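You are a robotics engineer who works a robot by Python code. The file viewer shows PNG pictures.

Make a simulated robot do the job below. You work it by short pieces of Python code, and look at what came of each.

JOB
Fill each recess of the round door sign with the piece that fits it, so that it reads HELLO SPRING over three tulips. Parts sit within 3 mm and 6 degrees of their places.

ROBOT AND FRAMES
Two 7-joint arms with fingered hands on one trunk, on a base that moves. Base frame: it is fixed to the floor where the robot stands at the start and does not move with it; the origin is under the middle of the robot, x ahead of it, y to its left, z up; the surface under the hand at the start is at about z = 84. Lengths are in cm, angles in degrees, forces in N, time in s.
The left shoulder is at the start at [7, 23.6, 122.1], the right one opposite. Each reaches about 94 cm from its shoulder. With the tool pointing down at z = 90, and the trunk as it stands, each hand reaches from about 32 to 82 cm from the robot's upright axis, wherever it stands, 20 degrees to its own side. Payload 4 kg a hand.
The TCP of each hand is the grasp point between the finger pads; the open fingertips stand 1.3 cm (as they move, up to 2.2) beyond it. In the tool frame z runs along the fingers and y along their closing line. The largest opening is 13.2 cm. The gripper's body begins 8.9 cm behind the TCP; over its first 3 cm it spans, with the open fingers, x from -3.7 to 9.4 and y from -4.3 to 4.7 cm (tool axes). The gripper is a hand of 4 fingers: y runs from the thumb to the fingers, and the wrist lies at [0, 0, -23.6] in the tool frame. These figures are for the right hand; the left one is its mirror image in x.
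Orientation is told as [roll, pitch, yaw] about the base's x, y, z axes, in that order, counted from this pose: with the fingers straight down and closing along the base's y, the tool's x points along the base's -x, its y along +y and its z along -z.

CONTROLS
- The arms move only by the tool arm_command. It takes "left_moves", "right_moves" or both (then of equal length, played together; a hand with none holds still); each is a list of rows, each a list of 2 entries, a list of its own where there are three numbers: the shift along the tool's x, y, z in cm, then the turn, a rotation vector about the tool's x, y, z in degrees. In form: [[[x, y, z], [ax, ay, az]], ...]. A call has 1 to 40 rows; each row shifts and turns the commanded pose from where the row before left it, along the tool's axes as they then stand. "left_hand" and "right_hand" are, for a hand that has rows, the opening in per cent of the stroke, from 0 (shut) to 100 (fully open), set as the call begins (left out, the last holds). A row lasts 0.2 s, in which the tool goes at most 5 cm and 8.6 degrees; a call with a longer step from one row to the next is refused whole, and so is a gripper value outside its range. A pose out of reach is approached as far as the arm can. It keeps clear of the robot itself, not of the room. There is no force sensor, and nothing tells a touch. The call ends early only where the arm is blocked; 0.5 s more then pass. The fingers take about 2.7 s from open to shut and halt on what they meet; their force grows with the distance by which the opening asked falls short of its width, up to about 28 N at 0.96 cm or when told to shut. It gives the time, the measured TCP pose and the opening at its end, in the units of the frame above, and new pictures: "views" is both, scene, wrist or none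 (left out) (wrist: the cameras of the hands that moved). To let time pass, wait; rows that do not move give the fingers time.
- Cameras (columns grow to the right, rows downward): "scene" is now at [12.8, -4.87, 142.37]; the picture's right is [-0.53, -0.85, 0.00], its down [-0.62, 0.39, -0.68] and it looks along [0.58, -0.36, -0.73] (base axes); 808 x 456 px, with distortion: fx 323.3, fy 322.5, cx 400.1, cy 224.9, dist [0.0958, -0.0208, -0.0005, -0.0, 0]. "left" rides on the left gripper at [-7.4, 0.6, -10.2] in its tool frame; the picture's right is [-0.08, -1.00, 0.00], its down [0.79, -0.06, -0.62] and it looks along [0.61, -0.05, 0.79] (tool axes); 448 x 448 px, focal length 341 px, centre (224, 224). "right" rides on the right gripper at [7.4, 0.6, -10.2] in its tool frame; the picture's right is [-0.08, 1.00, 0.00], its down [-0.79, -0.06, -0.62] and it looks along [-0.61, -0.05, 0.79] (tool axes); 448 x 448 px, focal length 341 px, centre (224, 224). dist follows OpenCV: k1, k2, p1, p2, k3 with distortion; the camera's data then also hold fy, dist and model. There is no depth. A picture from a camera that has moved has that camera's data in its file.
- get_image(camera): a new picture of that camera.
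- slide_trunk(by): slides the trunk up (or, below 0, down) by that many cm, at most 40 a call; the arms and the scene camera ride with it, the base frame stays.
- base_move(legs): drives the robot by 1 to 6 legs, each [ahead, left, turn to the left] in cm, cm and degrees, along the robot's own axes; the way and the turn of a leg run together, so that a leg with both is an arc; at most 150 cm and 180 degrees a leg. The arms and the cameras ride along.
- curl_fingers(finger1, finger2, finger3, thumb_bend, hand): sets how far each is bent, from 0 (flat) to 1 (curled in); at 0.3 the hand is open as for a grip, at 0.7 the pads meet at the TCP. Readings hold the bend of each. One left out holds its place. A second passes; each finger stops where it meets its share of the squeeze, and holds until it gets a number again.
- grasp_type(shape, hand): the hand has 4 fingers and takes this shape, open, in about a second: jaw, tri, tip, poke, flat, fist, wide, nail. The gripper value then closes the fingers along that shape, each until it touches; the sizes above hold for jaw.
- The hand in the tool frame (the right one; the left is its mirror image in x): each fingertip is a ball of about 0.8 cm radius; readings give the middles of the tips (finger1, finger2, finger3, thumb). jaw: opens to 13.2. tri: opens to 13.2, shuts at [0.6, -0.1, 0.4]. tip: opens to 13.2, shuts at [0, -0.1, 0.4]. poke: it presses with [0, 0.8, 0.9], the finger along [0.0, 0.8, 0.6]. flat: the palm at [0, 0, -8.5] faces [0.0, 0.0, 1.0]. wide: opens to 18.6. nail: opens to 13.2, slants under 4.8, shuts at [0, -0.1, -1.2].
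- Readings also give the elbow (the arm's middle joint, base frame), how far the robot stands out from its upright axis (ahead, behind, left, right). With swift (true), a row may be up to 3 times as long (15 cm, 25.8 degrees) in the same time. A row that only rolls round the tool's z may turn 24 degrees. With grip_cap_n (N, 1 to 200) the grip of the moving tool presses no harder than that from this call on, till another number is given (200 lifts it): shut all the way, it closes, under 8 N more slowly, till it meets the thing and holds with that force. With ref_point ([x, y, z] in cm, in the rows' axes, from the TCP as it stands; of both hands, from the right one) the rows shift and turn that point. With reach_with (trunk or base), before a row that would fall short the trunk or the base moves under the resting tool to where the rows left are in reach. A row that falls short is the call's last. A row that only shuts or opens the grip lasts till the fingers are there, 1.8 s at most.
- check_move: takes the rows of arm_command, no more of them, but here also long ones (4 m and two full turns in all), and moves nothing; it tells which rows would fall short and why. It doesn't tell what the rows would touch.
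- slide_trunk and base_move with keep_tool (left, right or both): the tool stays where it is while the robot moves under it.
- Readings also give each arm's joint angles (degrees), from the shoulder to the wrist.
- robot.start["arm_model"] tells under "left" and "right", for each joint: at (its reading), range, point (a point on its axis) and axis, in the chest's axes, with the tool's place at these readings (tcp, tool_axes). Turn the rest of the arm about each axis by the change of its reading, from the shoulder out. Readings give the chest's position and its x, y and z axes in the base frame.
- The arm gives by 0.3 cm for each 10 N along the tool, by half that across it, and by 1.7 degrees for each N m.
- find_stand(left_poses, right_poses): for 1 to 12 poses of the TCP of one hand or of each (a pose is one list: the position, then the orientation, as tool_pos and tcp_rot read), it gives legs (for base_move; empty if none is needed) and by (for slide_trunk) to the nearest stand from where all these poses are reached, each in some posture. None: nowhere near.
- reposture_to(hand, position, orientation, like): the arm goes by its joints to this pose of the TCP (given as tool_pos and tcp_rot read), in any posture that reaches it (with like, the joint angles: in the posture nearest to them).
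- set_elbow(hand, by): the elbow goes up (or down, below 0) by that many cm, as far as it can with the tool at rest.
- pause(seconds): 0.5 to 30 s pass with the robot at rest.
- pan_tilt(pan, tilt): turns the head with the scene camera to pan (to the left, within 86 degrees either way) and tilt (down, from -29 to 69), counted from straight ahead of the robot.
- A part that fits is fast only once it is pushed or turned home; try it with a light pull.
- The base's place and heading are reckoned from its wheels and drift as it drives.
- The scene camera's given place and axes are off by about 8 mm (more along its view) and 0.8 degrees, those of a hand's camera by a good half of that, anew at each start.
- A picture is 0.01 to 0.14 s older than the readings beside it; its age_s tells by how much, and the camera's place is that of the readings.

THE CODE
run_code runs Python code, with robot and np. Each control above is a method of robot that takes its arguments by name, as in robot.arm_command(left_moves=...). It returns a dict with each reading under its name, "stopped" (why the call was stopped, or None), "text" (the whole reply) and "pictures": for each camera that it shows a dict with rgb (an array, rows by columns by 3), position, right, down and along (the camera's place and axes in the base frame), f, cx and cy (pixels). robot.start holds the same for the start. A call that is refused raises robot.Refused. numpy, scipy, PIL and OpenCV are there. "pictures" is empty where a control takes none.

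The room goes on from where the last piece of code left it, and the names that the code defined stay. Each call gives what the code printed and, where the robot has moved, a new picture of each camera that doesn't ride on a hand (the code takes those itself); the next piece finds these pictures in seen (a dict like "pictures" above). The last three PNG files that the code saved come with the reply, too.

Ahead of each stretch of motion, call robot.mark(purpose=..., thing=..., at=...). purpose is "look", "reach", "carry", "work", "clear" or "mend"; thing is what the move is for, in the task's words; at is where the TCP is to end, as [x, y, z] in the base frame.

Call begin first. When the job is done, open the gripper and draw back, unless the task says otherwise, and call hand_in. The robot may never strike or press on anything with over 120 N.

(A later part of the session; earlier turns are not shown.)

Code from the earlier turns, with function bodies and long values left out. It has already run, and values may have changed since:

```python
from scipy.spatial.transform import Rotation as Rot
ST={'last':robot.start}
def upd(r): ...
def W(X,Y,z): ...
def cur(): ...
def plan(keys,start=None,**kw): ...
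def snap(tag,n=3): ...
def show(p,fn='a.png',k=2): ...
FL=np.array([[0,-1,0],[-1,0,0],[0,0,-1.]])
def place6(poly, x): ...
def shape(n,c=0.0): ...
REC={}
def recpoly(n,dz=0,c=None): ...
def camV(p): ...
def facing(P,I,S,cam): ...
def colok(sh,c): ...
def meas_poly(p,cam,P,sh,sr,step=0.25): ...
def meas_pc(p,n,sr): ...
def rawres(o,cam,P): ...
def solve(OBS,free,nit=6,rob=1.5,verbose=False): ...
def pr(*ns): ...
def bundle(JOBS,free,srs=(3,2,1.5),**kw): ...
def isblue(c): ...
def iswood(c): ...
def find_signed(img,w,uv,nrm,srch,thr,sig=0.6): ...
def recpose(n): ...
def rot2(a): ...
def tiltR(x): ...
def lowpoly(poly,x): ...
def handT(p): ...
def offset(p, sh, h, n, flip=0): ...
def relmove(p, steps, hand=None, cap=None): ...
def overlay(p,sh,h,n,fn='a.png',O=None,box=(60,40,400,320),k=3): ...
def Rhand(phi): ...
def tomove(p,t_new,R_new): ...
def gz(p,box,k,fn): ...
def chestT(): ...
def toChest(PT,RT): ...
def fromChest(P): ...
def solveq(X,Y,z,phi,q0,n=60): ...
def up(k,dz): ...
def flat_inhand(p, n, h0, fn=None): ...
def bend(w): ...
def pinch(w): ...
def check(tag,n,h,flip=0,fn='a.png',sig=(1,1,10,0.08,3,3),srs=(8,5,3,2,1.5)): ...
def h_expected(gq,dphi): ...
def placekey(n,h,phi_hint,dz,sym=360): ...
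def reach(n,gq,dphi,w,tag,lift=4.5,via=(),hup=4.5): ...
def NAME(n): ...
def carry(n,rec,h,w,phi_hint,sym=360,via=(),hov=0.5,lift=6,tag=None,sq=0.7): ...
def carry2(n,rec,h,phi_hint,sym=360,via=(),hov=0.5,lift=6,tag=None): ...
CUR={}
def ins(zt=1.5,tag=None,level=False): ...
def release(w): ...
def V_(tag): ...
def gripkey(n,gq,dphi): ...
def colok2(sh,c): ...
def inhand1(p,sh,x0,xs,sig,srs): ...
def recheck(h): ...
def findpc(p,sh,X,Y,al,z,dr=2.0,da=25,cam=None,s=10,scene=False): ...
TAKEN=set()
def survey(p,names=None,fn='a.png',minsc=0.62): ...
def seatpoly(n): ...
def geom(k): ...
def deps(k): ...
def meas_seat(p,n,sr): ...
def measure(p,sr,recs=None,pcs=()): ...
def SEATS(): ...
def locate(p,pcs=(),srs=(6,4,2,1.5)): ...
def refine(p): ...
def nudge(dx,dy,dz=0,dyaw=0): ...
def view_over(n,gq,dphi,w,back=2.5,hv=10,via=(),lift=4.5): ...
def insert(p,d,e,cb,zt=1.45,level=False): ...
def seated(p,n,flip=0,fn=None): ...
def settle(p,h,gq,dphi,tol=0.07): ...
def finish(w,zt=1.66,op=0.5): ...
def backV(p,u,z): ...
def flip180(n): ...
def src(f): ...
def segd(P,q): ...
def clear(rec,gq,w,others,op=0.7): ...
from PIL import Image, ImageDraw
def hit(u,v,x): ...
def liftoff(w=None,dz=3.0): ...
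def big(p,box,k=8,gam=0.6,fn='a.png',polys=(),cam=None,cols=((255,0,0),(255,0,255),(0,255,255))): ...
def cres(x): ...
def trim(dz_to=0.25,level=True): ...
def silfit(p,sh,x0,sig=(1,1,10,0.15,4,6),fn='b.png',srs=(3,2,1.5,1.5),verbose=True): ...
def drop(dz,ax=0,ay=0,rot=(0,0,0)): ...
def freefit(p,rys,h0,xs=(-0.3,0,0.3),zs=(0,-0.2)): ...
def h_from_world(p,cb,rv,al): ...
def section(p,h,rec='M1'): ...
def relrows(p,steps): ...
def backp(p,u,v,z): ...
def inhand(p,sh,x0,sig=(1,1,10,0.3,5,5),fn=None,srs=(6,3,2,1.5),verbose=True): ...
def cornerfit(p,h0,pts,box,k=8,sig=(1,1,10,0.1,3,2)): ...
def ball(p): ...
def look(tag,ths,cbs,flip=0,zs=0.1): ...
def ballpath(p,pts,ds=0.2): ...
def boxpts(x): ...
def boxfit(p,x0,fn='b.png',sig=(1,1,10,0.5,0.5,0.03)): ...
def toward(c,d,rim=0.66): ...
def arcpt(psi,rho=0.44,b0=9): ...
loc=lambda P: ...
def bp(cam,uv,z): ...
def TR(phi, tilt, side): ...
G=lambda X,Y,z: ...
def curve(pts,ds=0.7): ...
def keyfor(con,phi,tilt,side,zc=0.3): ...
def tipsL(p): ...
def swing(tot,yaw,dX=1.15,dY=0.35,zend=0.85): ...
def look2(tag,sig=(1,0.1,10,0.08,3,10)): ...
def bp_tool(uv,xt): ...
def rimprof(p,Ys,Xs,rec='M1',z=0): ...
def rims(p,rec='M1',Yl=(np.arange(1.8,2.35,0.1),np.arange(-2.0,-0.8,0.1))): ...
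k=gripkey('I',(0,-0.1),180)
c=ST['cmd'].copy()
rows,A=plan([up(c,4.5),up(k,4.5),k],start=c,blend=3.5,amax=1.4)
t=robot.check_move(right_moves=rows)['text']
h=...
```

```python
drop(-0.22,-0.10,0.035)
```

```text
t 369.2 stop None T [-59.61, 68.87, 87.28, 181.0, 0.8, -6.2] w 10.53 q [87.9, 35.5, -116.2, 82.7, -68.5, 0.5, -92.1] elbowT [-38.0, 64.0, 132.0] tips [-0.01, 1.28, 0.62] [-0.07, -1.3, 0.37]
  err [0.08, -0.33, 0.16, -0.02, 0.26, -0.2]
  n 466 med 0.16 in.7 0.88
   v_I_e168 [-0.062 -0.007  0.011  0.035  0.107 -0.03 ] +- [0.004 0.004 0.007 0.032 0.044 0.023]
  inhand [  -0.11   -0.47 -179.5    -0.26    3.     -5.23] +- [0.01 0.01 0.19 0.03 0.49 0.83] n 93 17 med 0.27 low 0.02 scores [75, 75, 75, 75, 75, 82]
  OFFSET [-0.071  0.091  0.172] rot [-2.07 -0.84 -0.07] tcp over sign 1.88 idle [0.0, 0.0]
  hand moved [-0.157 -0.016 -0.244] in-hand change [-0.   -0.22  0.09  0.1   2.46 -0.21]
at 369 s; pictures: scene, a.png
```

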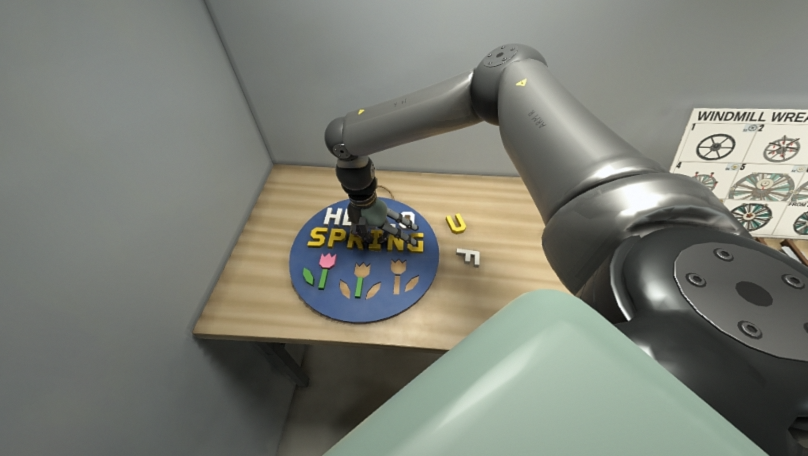

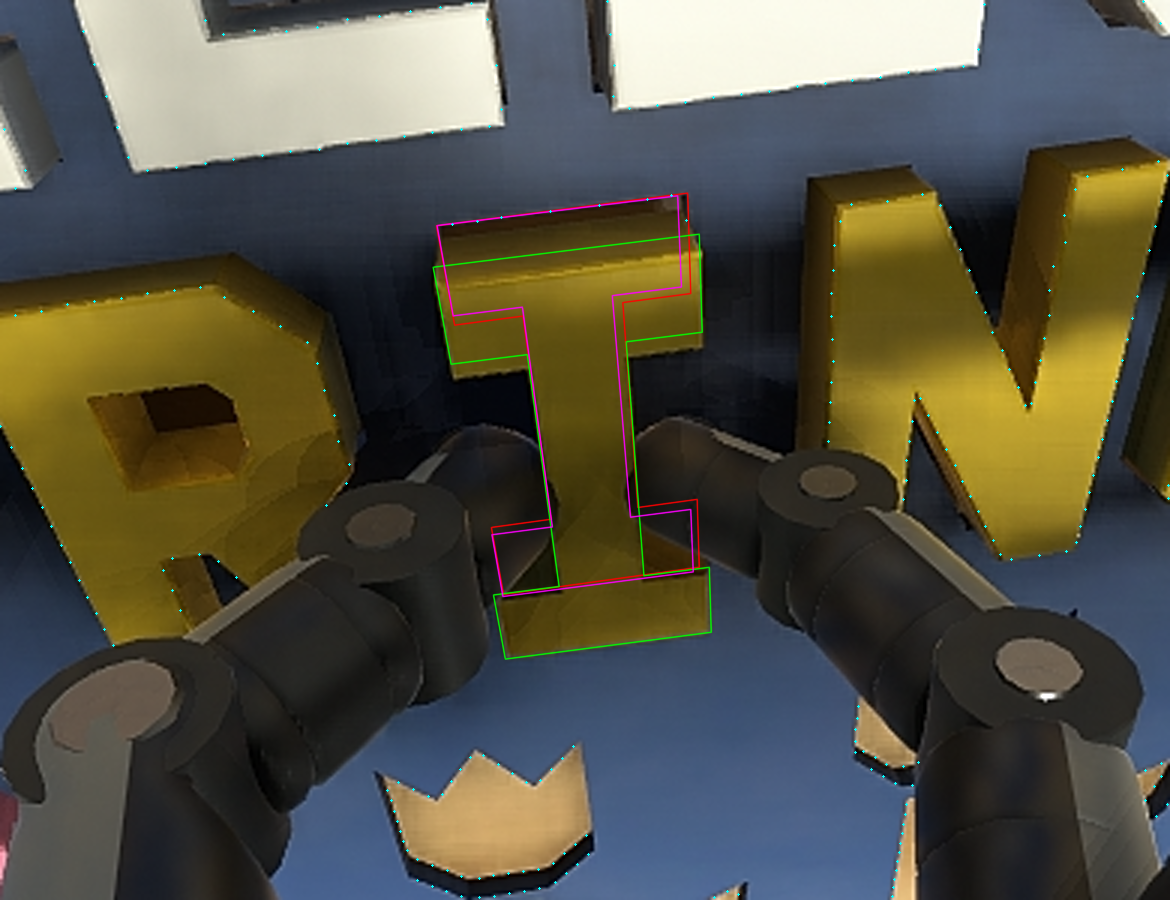

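```python
hI=np.array([-0.105,-0.25,-179.52,-0.365,0.52,-5.0]); recheck(hI)
C=CUR; t0=handT(C['p'])[1]
relmove(C['p'],[([0.04,0.06,-0.07],[0,0,0],None),([0.04,0.06,-0.24],[0,0,0],None)])
p,h,d,e,cb=check('I_e2','I',hI,C['flip'],srs=(2,1.5)); print('  hand moved',(handT(p)[1]-t0).round(3),'in-hand change',(h-hI).round(2)); CUR.update(p=p,h=h,d=d,e=e,cb=cb)
```

```text
OFFSET [-0.055 -0.066  0.066] rot [ 0.42 -1.03  0.03]
t 370.1 stop None T [-59.72, 69.06, 87.03, 181.0, 0.8, -6.1] w 10.56 q [87.7, 35.4, -116.3, 82.3, -68.3, 0.5, -92.5] elbowT [-38.0, 64.0, 131.0] tips [-0.03, 1.3, 0.57] [0.0, -1.34, 0.29]
  err [-0.06, -0.2, 0.15, -0.02, 0.26, -0.1]
  n 465 med 0.17 in.7 0.89
   v_I_e2 [0.063 0.024 0.001 0.064 0.045 0.034] +- [0.004 0.004 0.007 0.031 0.046 0.022]
  inhand [  -0.16   -0.31 -179.56   -0.26    0.31   -7.45] +- [0.01 0.02 0.16 0.03 0.3  0.68] n 115 19 med 0.22 low 0.2 scores [86, 86, 86, 86, 86, 86]
  OFFSET [-0.061  0.076  0.009] rot [0.58 1.5  0.05] tcp over sign 1.71 idle [0.0, 0.0]
  hand moved [ 0.02   0.079 -0.172] in-hand change [-0.05 -0.06 -0.04  0.11 -0.21 -2.45]
at 370 s; pictures: scene, a.png
```

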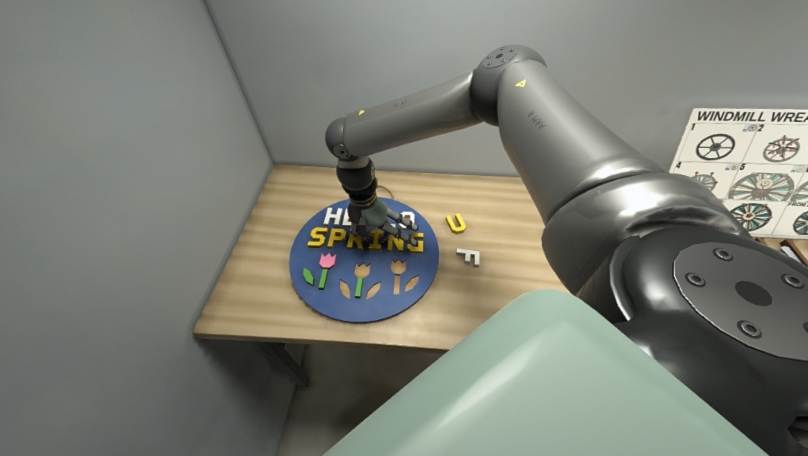

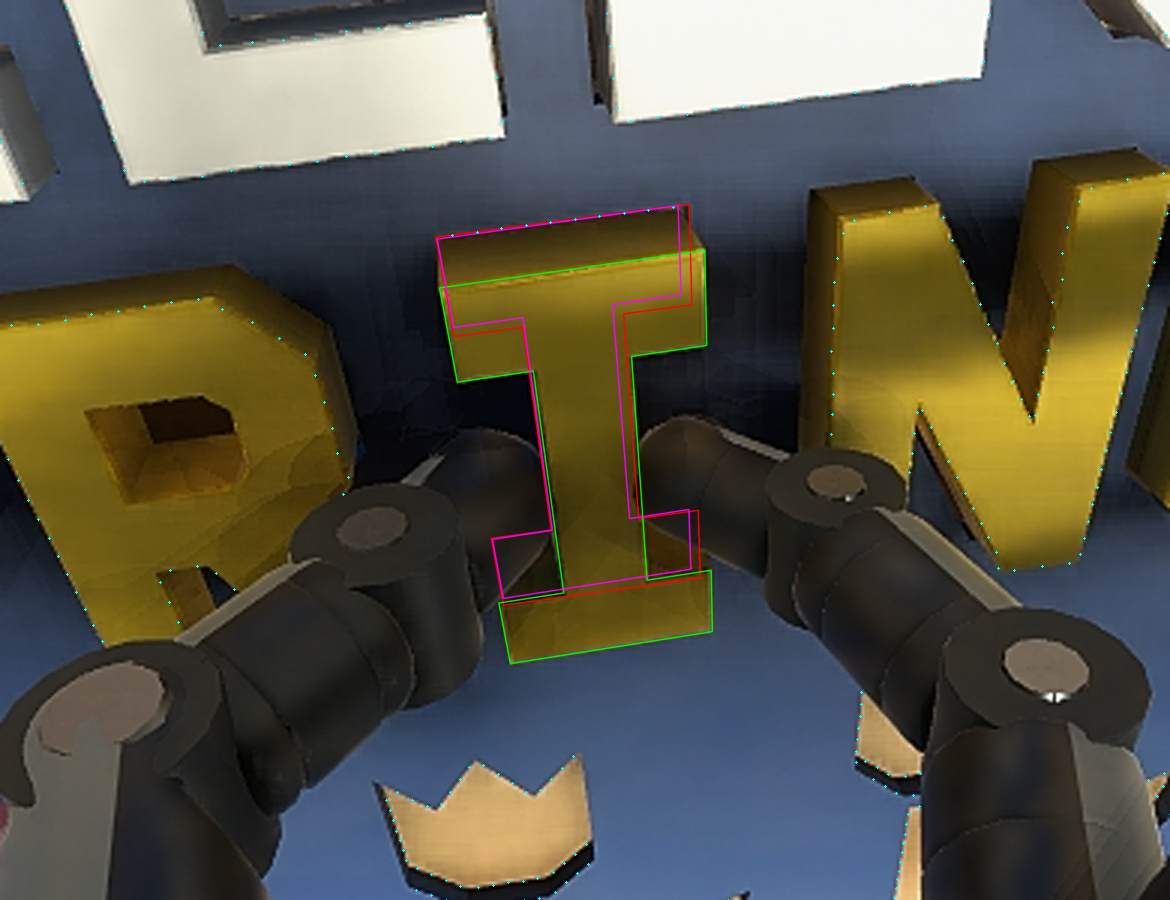

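```python
pa=V_('I_e168'); pb=V_('I_e2')
box=(160,95,285,270)
ims=[]
for q in (pa,pb):
    big(q,box,k=5,gam=0.55,fn='t.png',polys=[recpoly('I')],cam=camV(q)); ims.append(np.array(Image.open('t.png')))
Image.fromarray(np.hstack(ims)).save('a.png')
box=(165,95,275,140); ims=[]
for q in (V_('I_t167'),pa,pb):
    big(q,box,k=9,gam=0.5,fn='t.png'); ims.append(np.array(Image.open('t.png')))
Image.fromarray(np.vstack(ims)).save('b.png')
import os; os.remove('t.png')
```

```text
at 370 s; pictures: a.png, b.png
```

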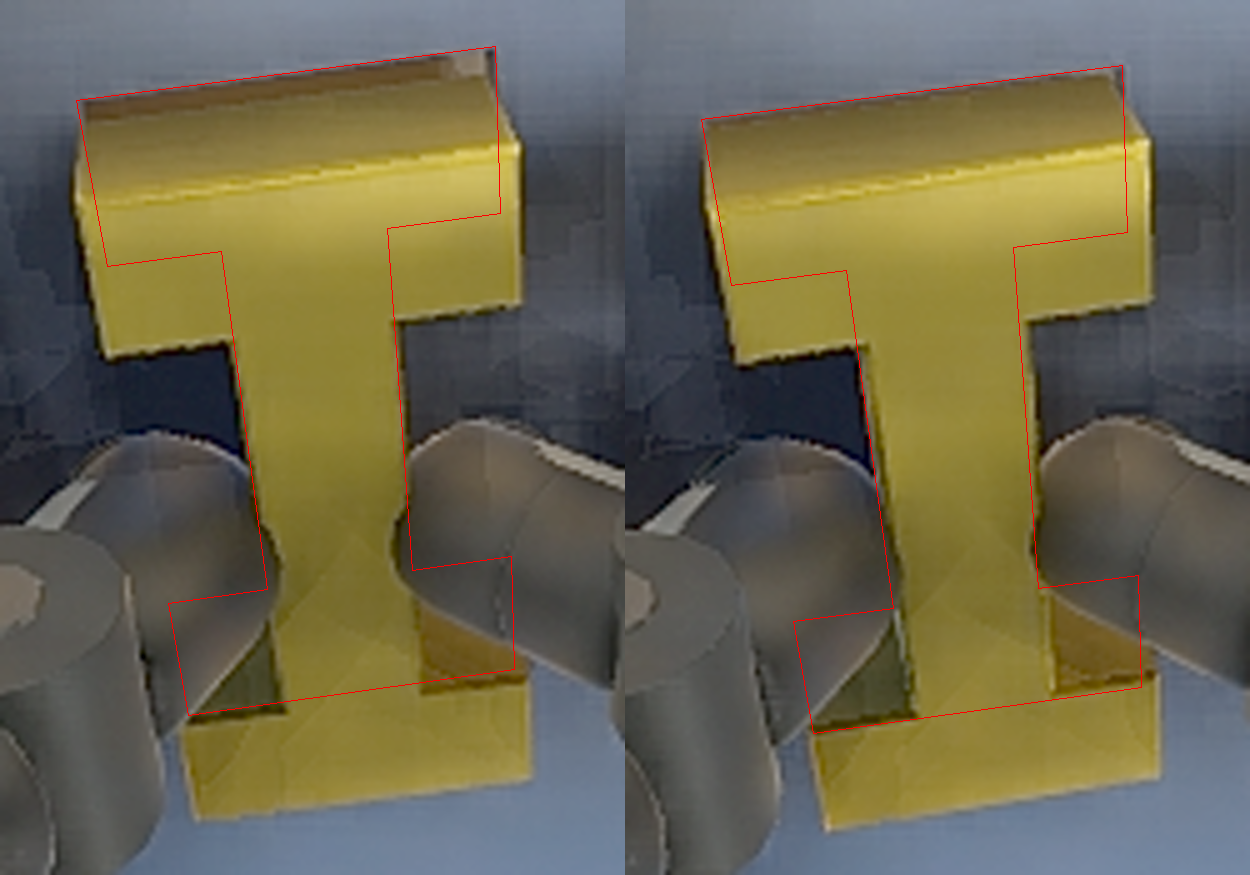

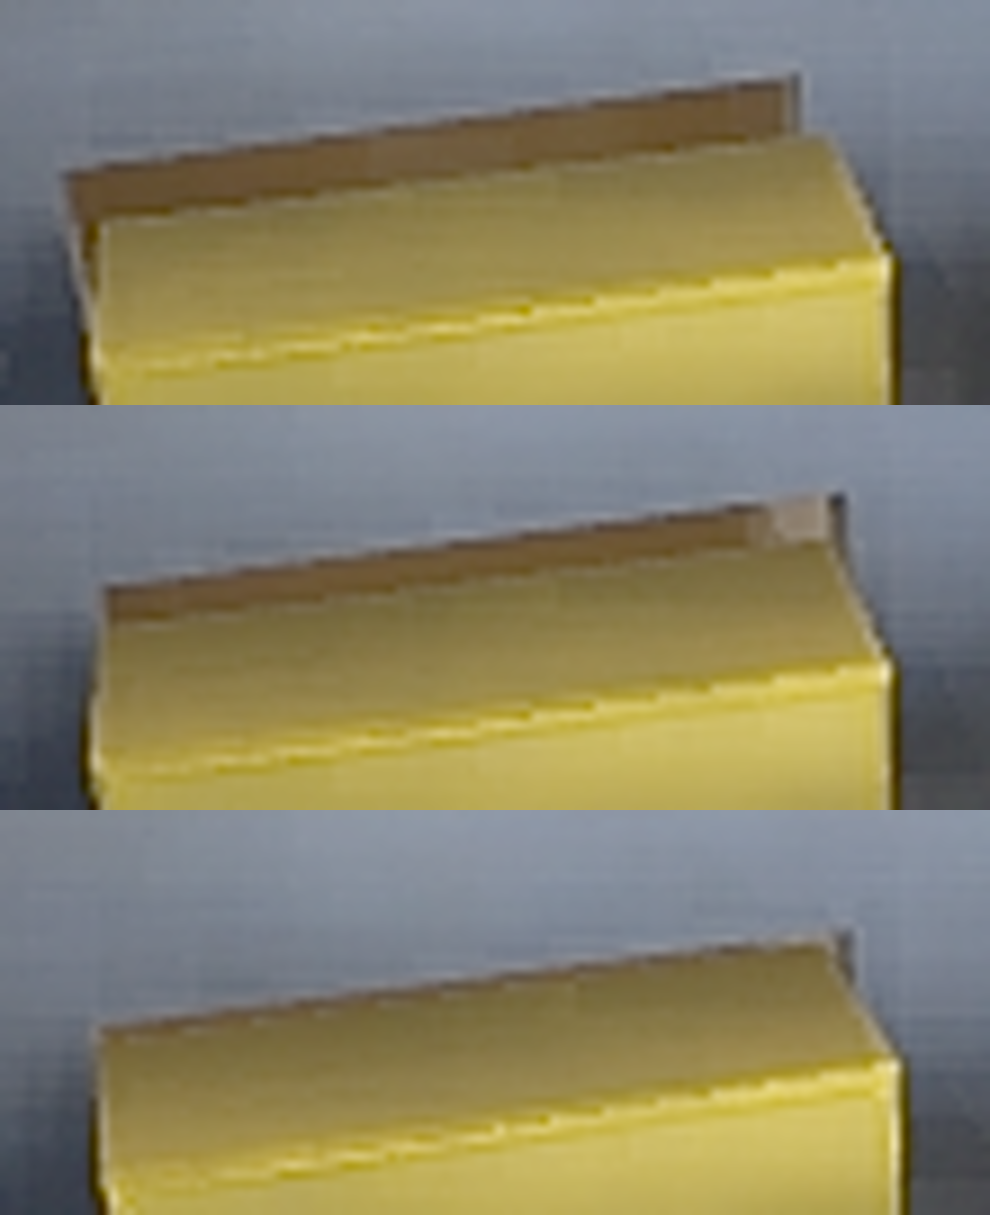

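```python
C=CUR; t0=handT(C['p'])[1]; h0=C['h'].copy()
relmove(C['p'],[([0.09,-0.02,0.0],[0,0,0],None)])
p,h,d,e,cb=check('I_e3','I',h0,C['flip'],srs=(2,1.5)); print('  hand moved',(handT(p)[1]-t0).round(3),'in-hand change',(h-h0).round(2)); CUR.update(p=p,h=h,d=d,e=e,cb=cb)
big(p,(165,95,275,140),k=9,gam=0.5,fn='b.png')
```

```text
t 370.8 stop None T [-59.71, 68.95, 87.23, 181.0, 1.0, -5.8] w 10.6 q [87.8, 35.6, -116.2, 82.5, -68.2, 0.4, -92.4] elbowT [-38.0, 65.0, 132.0] tips [-0.04, 1.16, 0.61] [0.02, -1.24, 0.48]
  err [-0.15, -0.3, 0.35, -0.02, 0.46, 0.2]
  n 464 med 0.16 in.7 0.91
   v_I_e3 [ 0.008  0.076  0.033 -0.031  0.035 -0.051] +- [0.004 0.004 0.007 0.032 0.043 0.023]
  inhand [  -0.13   -0.33 -179.62   -0.36    0.14   -3.05] +- [0.01 0.02 0.15 0.03 0.31 0.73] n 110 18 med 0.19 low -0.15 scores [86, 88, 88, 88, 34, 88]
  OFFSET [-0.028  0.112  0.055] rot [ 0.88 -2.69 -0.09] tcp over sign 1.86 idle [0.0, 0.0]
  hand moved [-0.057  0.01   0.154] in-hand change [ 0.03 -0.02 -0.06 -0.11 -0.16  4.4 ]
at 371 s; pictures: scene, a.png, b.png
```

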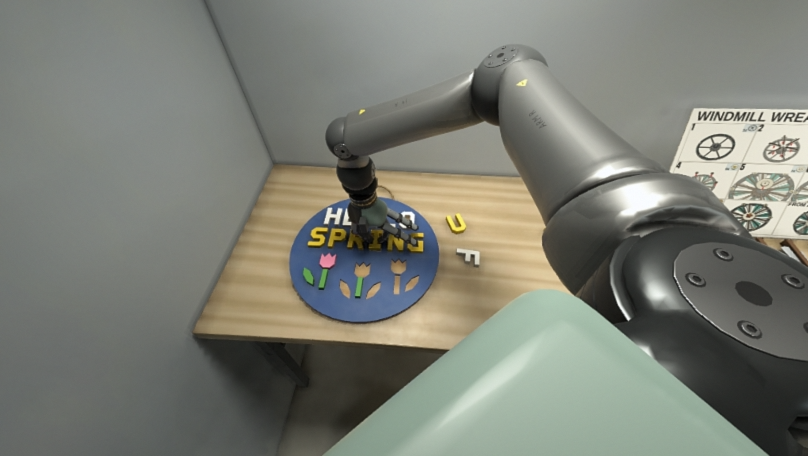

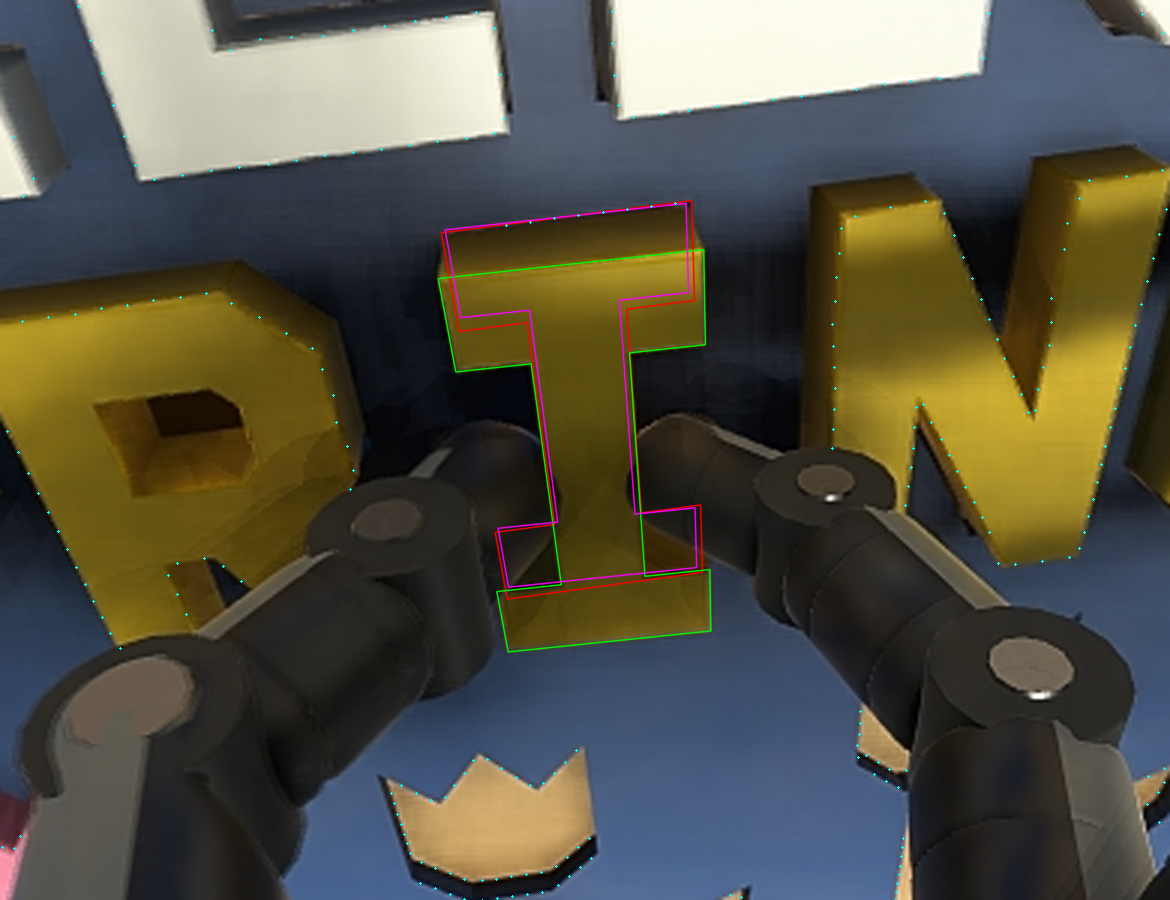

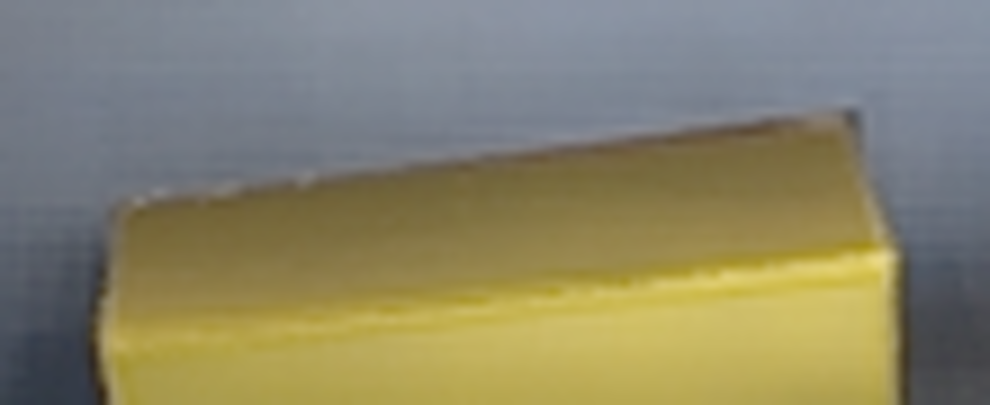

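```python
C=CUR; t0=handT(C['p'])[1]; h0=C['h'].copy()
relmove(C['p'],[([-0.08,-0.03,0.24],[0,0,0],None),([-0.11,-0.09,0.28],[0,0,0],None)])
p,h,d,e,cb=check('I_e4','I',h0,C['flip'],srs=(3,2,1.5)); print('  hand moved',(handT(p)[1]-t0).round(3),'in-hand change',(h-h0).round(2)); CUR.update(p=p,h=h,d=d,e=e,cb=cb)
big(p,(165,95,275,140),k=9,gam=0.5,fn='b.png')
```

```text
t 372.0 stop None T [-59.72, 68.97, 87.3, 181.0, 0.9, -5.9] w 10.54 q [87.9, 35.5, -116.2, 82.7, -68.5, 0.5, -92.1] elbowT [-38.0, 65.0, 132.0] tips [-0.01, 1.27, 0.48] [0.02, -1.24, 0.48]
  err [-0.04, -0.18, 0.14, -0.02, 0.36, 0.1]
  n 467 med 0.16 in.7 0.89
   v_I_e4 [ 0.013  0.054 -0.063  0.016 -0.053  0.043] +- [0.004 0.004 0.007 0.032 0.045 0.023]
  inhand [  -0.11   -0.41 -179.77   -0.38    2.65   -4.89] +- [0.01 0.02 0.26 0.05 0.63 1.51] n 47 18 med 0.35 low -0.01 scores [48, 48, 47, 44, 37, 47]
  OFFSET [-0.077  0.05   0.031] rot [-1.68 -1.14 -0.34] tcp over sign 1.86 idle [0.0, 0.0]
  hand moved [ 0.011 -0.074 -0.006] in-hand change [ 0.02 -0.08 -0.15 -0.02  2.51 -1.84]
at 372 s; pictures: scene, a.png, b.png
```

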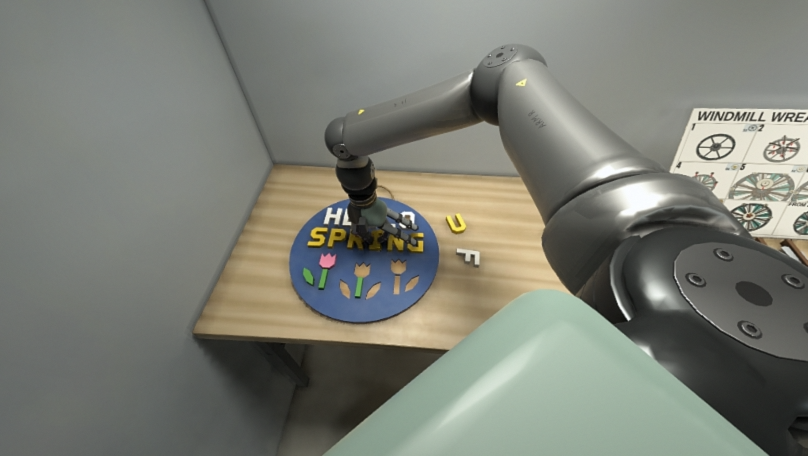

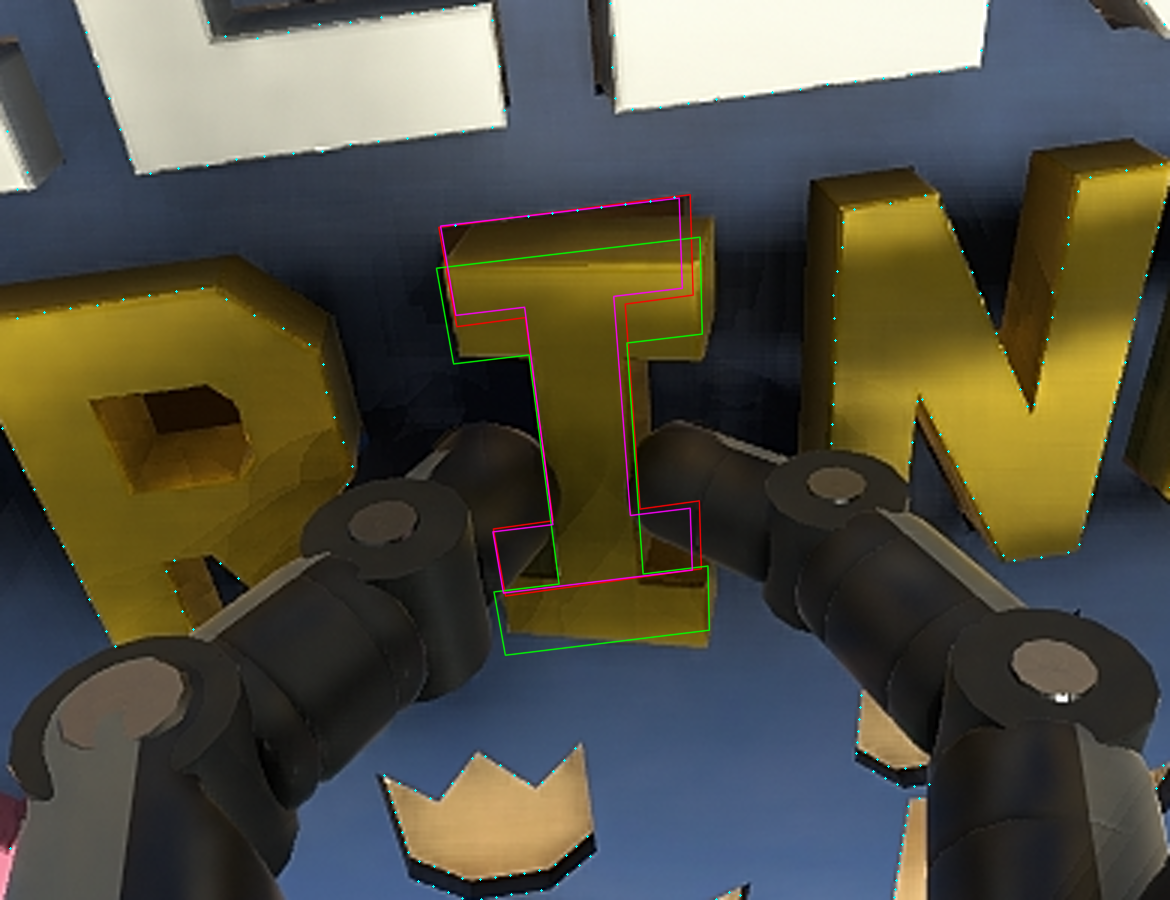

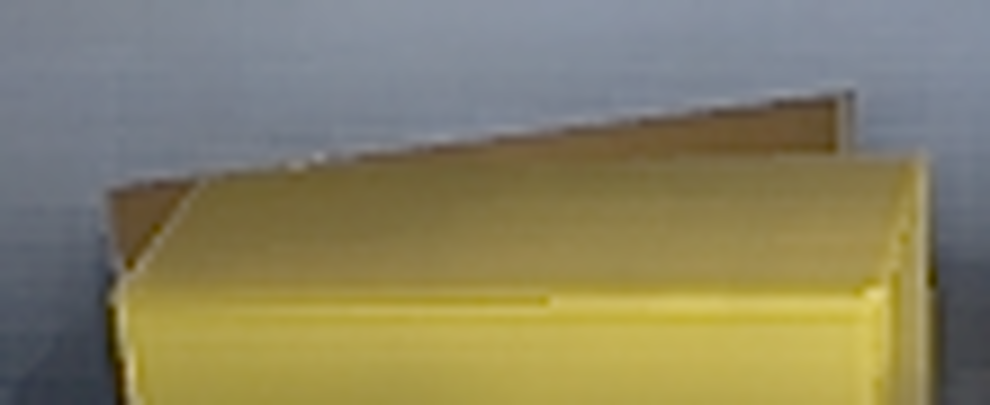

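```python
p=V_('I_e4'); best=[]
for ry in (6,10,14,18):
    for dz in (-0.45,-0.3):
        hh=inhand(p,'I',np.array([-0.1,-0.3,-179.6,dz,0.3,ry]),sig=(1,1,10,0.3,3,10),srs=(6,4,3,2,1.5))
        best.append(hh)
p2=snap('I_e5'); O=locate(p2); show(p2)
```

```text
inhand [  -0.06   -0.24 -179.59   -0.52    0.66   12.06] +- [0.01 0.02 0.23 0.04 0.37 0.68] n 100 10 med 0.32 low 0.03 scores [66, 66, 66, 58, 66, 54]
  inhand [  -0.06   -0.24 -179.59   -0.52    0.63   12.07] +- [0.01 0.02 0.23 0.04 0.37 0.68] n 100 10 med 0.33 low 0.0 scores [65, 65, 65, 63, 52, 65]
  inhand [  -0.06   -0.24 -179.59   -0.52    0.66   12.08] +- [0.01 0.02 0.23 0.04 0.37 0.68] n 100 10 med 0.32 low 0.03 scores [66, 66, 66, 65, 66, 54]
  inhand [  -0.06   -0.24 -179.59   -0.51    0.63   12.1 ] +- [0.01 0.02 0.23 0.04 0.37 0.68] n 100 10 med 0.33 low 0.0 scores [66, 66, 66, 65, 28, 65]
  inhand [  -0.06   -0.24 -179.58   -0.52    0.66   12.11] +- [0.01 0.02 0.23 0.04 0.37 0.68] n 100 10 med 0.32 low 0.03 scores [66, 66, 66, 65, 66, 54]
  inhand [  -0.06   -0.24 -179.6    -0.52    0.64   12.12] +- [0.01 0.02 0.23 0.04 0.37 0.68] n 99 10 med 0.32 low 0.02 scores [65, 65, 66, 64, 29, 65]
  inhand [  -0.06   -0.24 -179.6    -0.52    0.68   12.13] +- [0.01 0.02 0.23 0.04 0.37 0.68] n 100 10 med 0.31 low 0.05 scores [65, 65, 67, 54, 65, 53]
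  inhand [  -0.06   -0.24 -179.6    -0.52    0.64   12.15] +- [0.01 0.02 0.23 0.04 0.37 0.68] n 99 10 med 0.31 low 0.02 scores [65, 65, 65, 64, 63, 50]
  n 466 med 0.16 in.7 0.89
   v_I_e5 [ 0.013  0.054 -0.062  0.017 -0.053  0.042] +- [0.004 0.004 0.007 0.032 0.045 0.023]
at 372 s; pictures: a.png
```

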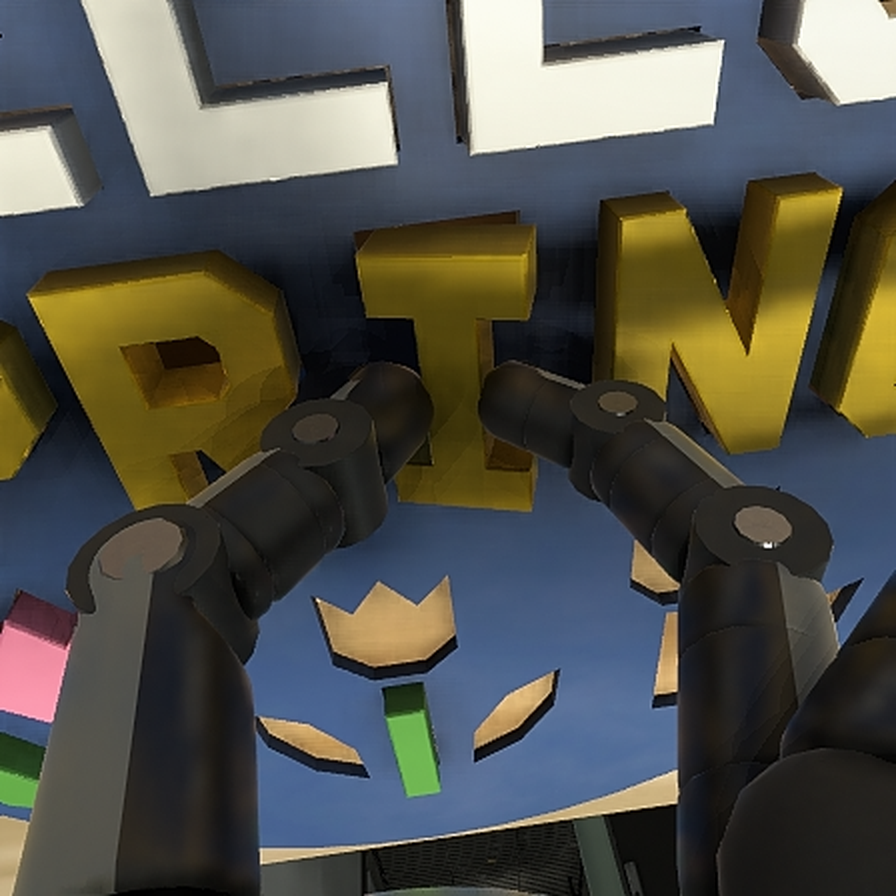

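```python
p=p2; h=inhand(p,'I',best[0],sig=(1,1,10,0.3,3,10),srs=(3,2,1.5),fn='b.png'); CUR['p']=p; recheck(h)
def sect(p,h,rec):
    R,t=handT(p); P,a=recpose(rec); Q=Rot.from_euler('z',a,degrees=True).as_matrix(); sh=shape(REC[rec])
    top=(place6(sh,h)@R.T+t-P)@Q; low=(lowpoly(sh,h)@R.T+t-P)@Q; tips=(p['tips']@FL@R.T+t-P)@Q
    print(np.c_[top,low].round(2)); print('tips',tips[[1,3]].round(2).tolist())
sect(p,h,'I')
```

```text
inhand [  -0.06   -0.24 -179.62   -0.53    0.7    12.08] +- [0.01 0.02 0.23 0.04 0.37 0.68] n 100 10 med 0.32 low 0.08 scores [66, 66, 66, 66, 66, 51]
  OFFSET [ 0.322 -0.063 -0.051] rot [  0.55 -18.07  -0.23]
[[-1.56 -2.95  0.88 -1.1  -2.95 -0.52]
 [ 1.27 -2.96  1.8   1.72 -2.96  0.4 ]
 [ 1.27 -1.8   1.8   1.73 -1.8   0.41]
 [ 0.41 -1.8   1.52  0.87 -1.79  0.13]
 [ 0.42  1.64  1.53  0.88  1.65  0.13]
 [ 1.28  1.64  1.81  1.74  1.64  0.41]
 [ 1.28  2.8   1.81  1.74  2.81  0.42]
 [-1.53  2.82  0.89 -1.08  2.82 -0.5 ]
 [-1.54  1.65  0.89 -1.08  1.65 -0.51]
 [-0.68  1.64  1.17 -0.23  1.65 -0.23]
 [-0.7  -1.79  1.16 -0.24 -1.79 -0.24]
 [-1.55 -1.78  0.88 -1.1  -1.78 -0.52]]
tips [[1.06, -0.33, 1.51], [-1.44, -0.28, 1.25]]
at 372 s; pictures: b.png
```

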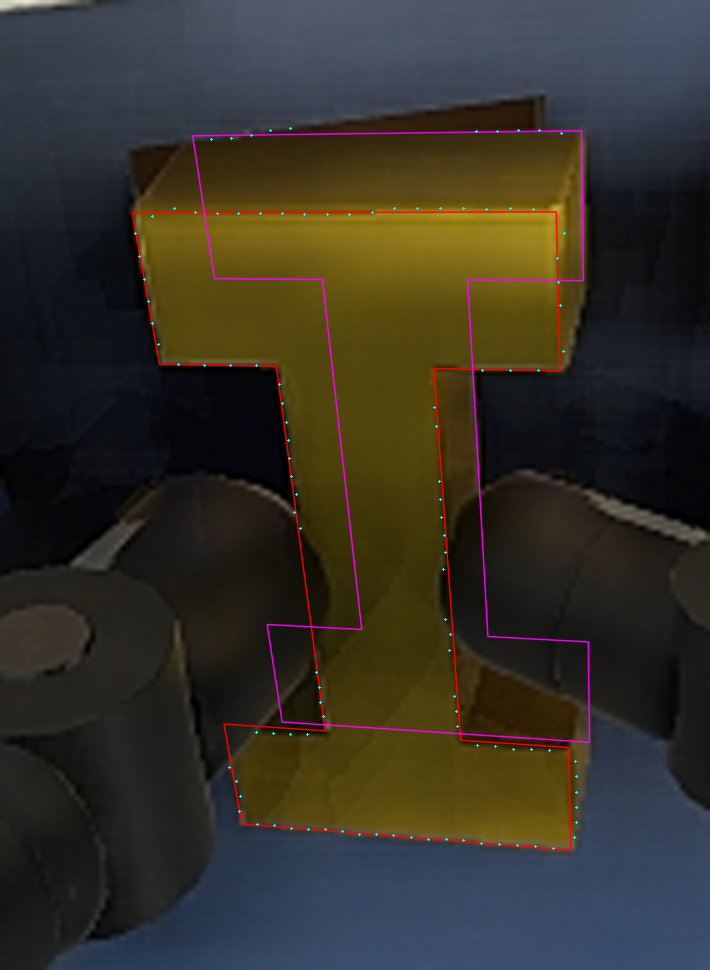

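```python
robot.mark(purpose='mend',thing=NAME('I'),at=W(*cur()[:3]).tolist())
r=upd(robot.curl_fingers(hand='right',finger2=0.677,thumb_bend=bend(1.65))); print(r['right_bend'],r['right_fingertips'])
p=snap('I_e6'); O=locate(p); res=[]
for hh in ([-0.06,-0.24,-179.6,-0.53,0.7,12],[0.15,-0.24,-179.6,-0.6,0.7,8],[-0.1,-0.24,-179.6,-0.85,0.7,-5],[0.1,-0.24,-179.6,-0.7,0.7,2]):
    res.append(inhand(p,'I',np.array(hh),sig=(1,1,10,0.3,3,10),srs=(6,4,3,2,1.5)))
show(p)
```

```text
[0.0, 0.67, 0.0, 0.65] [[2.24, 10.43, -1.35], [-0.01, 1.26, 0.68], [-2.3, 10.34, -1.35], [0.02, -1.88, 0.44]]
  n 456 med 0.16 in.7 0.89
   v_I_e6 [ 0.025  0.045 -0.062  0.011 -0.038  0.033] +- [0.005 0.004 0.007 0.032 0.048 0.023]
  inhand [   0.12   -0.24 -179.63   -0.64    1.35    9.13] +- [0.01 0.03 0.21 0.04 0.38 0.69] n 110 8 med 0.25 low -0.12 scores [77, 44, 77, 42, 32, 67]
  inhand [   0.12   -0.24 -179.63   -0.64    1.39    9.09] +- [0.01 0.03 0.21 0.04 0.38 0.69] n 110 7 med 0.26 low -0.14 scores [77, 77, 77, 76, 77, 77]
  inhand [   0.12   -0.24 -179.64   -0.65    1.42    9.  ] +- [0.01 0.02 0.21 0.04 0.38 0.69] n 110 8 med 0.25 low -0.04 scores [76, 47, 71, 45, 42, 43]
  inhand [   0.12   -0.24 -179.63   -0.65    1.41    9.05] +- [0.01 0.02 0.21 0.04 0.38 0.69] n 110 7 med 0.25 low -0.11 scores [77, 77, 77, 67, 77, 76]
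at 373 s; pictures: scene, a.png
```

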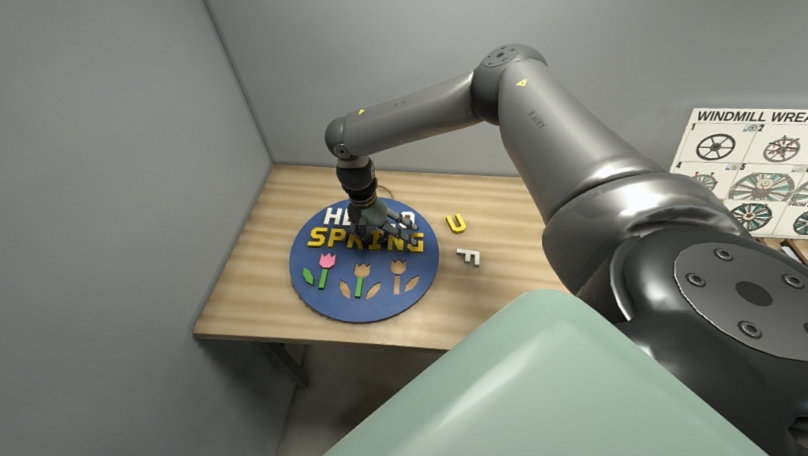

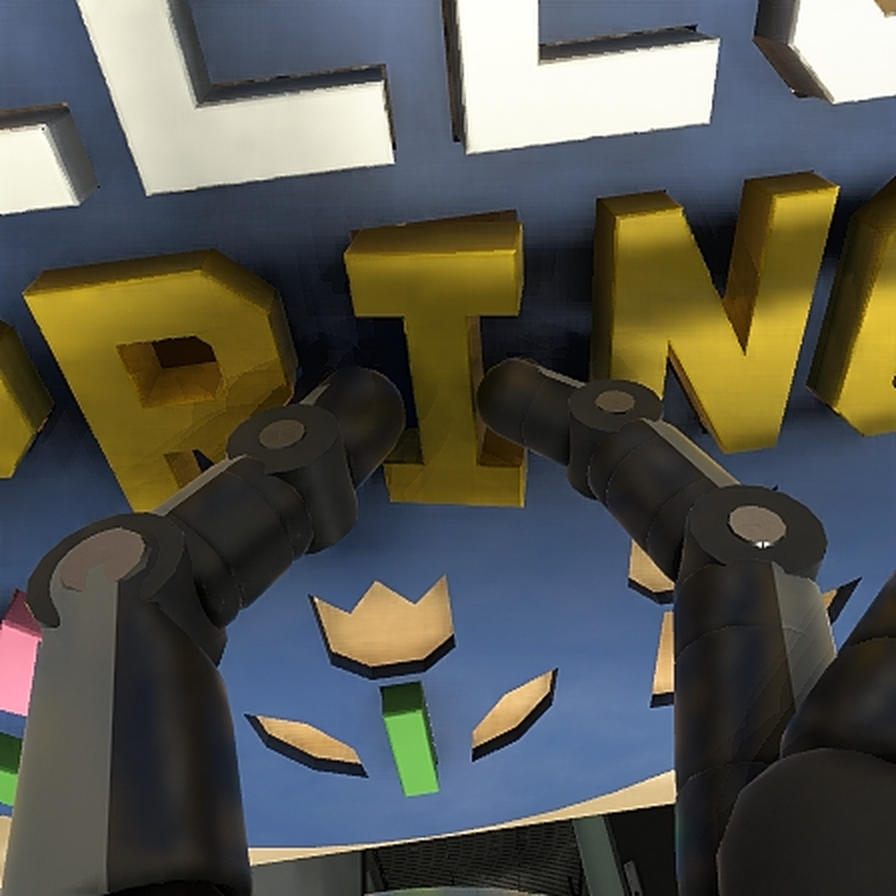

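```python
h=res[1]; CUR['p']=p; recheck(h); sect(p,h,'I')
R,t=handT(p); big(p,(160,95,285,270),k=6,gam=0.55,fn='a.png',polys=[recpoly('I'),lowpoly(shape('I'),h)@R.T+t],cam=camV(p))
```

```text
OFFSET [ 0.142 -0.101 -0.193] rot [ -0.19 -15.08  -0.26]
[[-1.69 -2.97  0.87 -1.31 -2.98 -0.55]
 [ 1.18 -2.98  1.64  1.56 -2.99  0.22]
 [ 1.18 -1.82  1.63  1.56 -1.83  0.21]
 [ 0.31 -1.81  1.39  0.69 -1.83 -0.03]
 [ 0.33  1.63  1.36  0.71  1.61 -0.06]
 [ 1.2   1.62  1.6   1.58  1.61  0.18]
 [ 1.21  2.79  1.59  1.59  2.77  0.17]
 [-1.66  2.8   0.82 -1.27  2.78 -0.6 ]
 [-1.66  1.63  0.83 -1.28  1.62 -0.59]
 [-0.8   1.63  1.06 -0.41  1.61 -0.36]
 [-0.82 -1.8   1.09 -0.43 -1.82 -0.33]
 [-1.69 -1.8   0.86 -1.3  -1.82 -0.56]]
tips [[1.13, -0.35, 1.33], [-2.01, -0.29, 1.24]]
at 373 s; pictures: a.png
```

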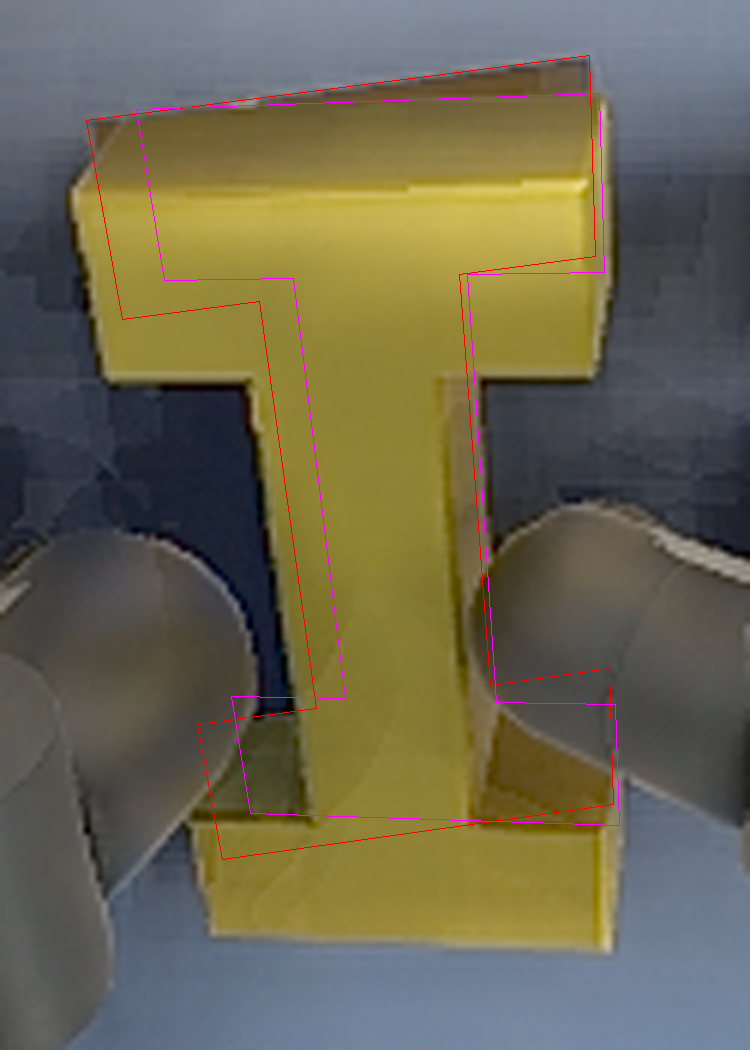

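```python
r=upd(robot.curl_fingers(hand='right',finger2=0.687)); print(r['right_bend'],r['right_fingertips'])
p=snap('I_e7'); O=locate(p); res=[]
for hh in ([0.15,-0.24,-179.6,-0.6,0.7,9],[0.3,-0.24,-179.6,-0.6,0.7,9],[0.1,-0.24,-179.6,-0.7,0.7,2]):
    res.append(inhand(p,'I',np.array(hh),sig=(1,1,10,0.3,3,10),srs=(6,4,3,2,1.5)))
h=res[1]; CUR['p']=p; recheck(h); sect(p,h,'I')
R,t=handT(p); big(p,(160,95,285,270),k=6,gam=0.55,fn='a.png',polys=[recpoly('I'),lowpoly(shape('I'),h)@R.T+t],cam=camV(p))
```

```text
[0.0, 0.68, 0.0, 0.65] [[2.24, 10.43, -1.35], [-0.04, 1.16, 0.64], [-2.3, 10.34, -1.35], [0.03, -1.68, 0.44]]
  n 452 med 0.15 in.7 0.88
   v_I_e7 [-0.021  0.009 -0.103  0.033 -0.05   0.021] +- [0.005 0.004 0.007 0.032 0.047 0.023]
  inhand [   0.21   -0.26 -179.25   -0.66    1.28    7.21] +- [0.01 0.02 0.2  0.04 0.37 0.72] n 111 11 med 0.28 low 0.07 scores [73, 73, 75, 73, 59, 73]
  inhand [   0.21   -0.26 -179.28   -0.66    1.3     7.2 ] +- [0.01 0.02 0.2  0.04 0.37 0.72] n 111 11 med 0.27 low 0.12 scores [73, 75, 47, 73, 75, 73]
  inhand [   0.21   -0.28 -179.17   -0.63    1.14    7.54] +- [0.01 0.02 0.2  0.04 0.38 0.72] n 112 13 med 0.29 low 0.6 scores [73, 68, 73, 68, 73, 75]
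  OFFSET [ 0.018 -0.082 -0.229] rot [ -0.17 -13.2    0.11]
[[-1.76 -2.96  0.89 -1.43 -2.97 -0.54]
 [ 1.13 -2.95  1.57  1.46 -2.96  0.14]
 [ 1.13 -1.79  1.56  1.46 -1.8   0.13]
 [ 0.25 -1.79  1.35  0.59 -1.8  -0.08]
 [ 0.25  1.65  1.32  0.58  1.64 -0.11]
 [ 1.12  1.65  1.53  1.46  1.64  0.09]
 [ 1.12  2.82  1.51  1.46  2.8   0.08]
 [-1.76  2.81  0.84 -1.43  2.8  -0.59]
 [-1.76  1.64  0.85 -1.43  1.63 -0.58]
 [-0.89  1.64  1.05 -0.55  1.63 -0.38]
 [-0.89 -1.79  1.08 -0.55 -1.8  -0.35]
 [-1.76 -1.79  0.88 -1.43 -1.8  -0.55]]
tips [[1.04, -0.38, 1.36], [-1.81, -0.29, 1.26]]
at 374 s; pictures: scene, a.png
```

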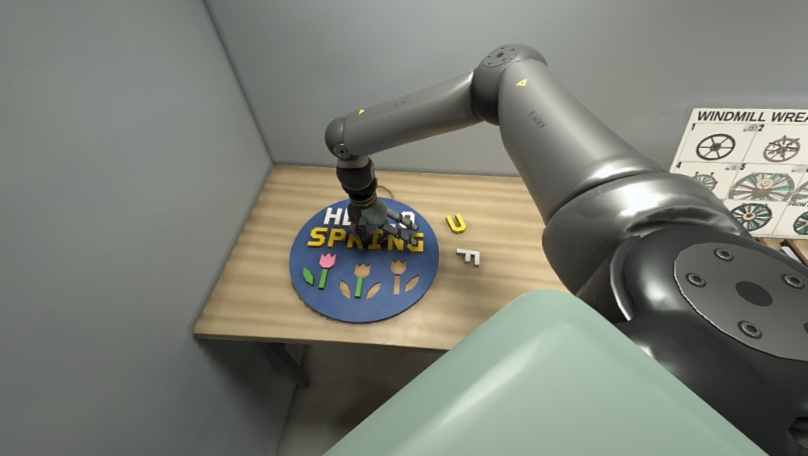

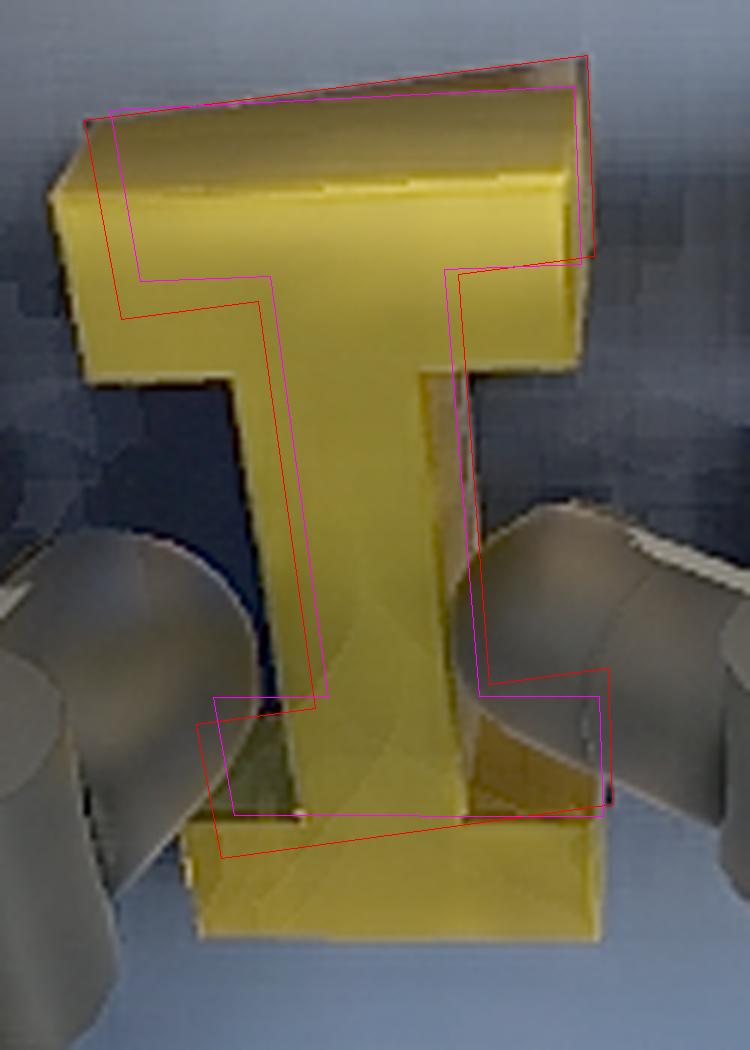

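```python
CUR['p']=p; ok=release(1.75)
```

```text
pinch t 375.0 [0.0, 0.64, 0.0, 0.65] gap 1.97 [0.   1.81 0.51] [ 0.01 -1.92  0.4 ]
  n 456 med 0.15 in.7 0.91
   v_I_f175 [-0.021  0.008 -0.101  0.031 -0.041  0.023] +- [0.005 0.004 0.007 0.032 0.051 0.023]
  hand moved [-0.012  0.001 -0.003]
  seated I dX,dY,dal,dz,rx,ry [-0.06  0.02  0.03  0.09  0.52 -0.1 ] +- [0.01 0.03 0.18 0.04 0.39 0.75] n 120 of 120 med 0.28
  SEATED
at 375 s; pictures: scene, b.png, a.png
```

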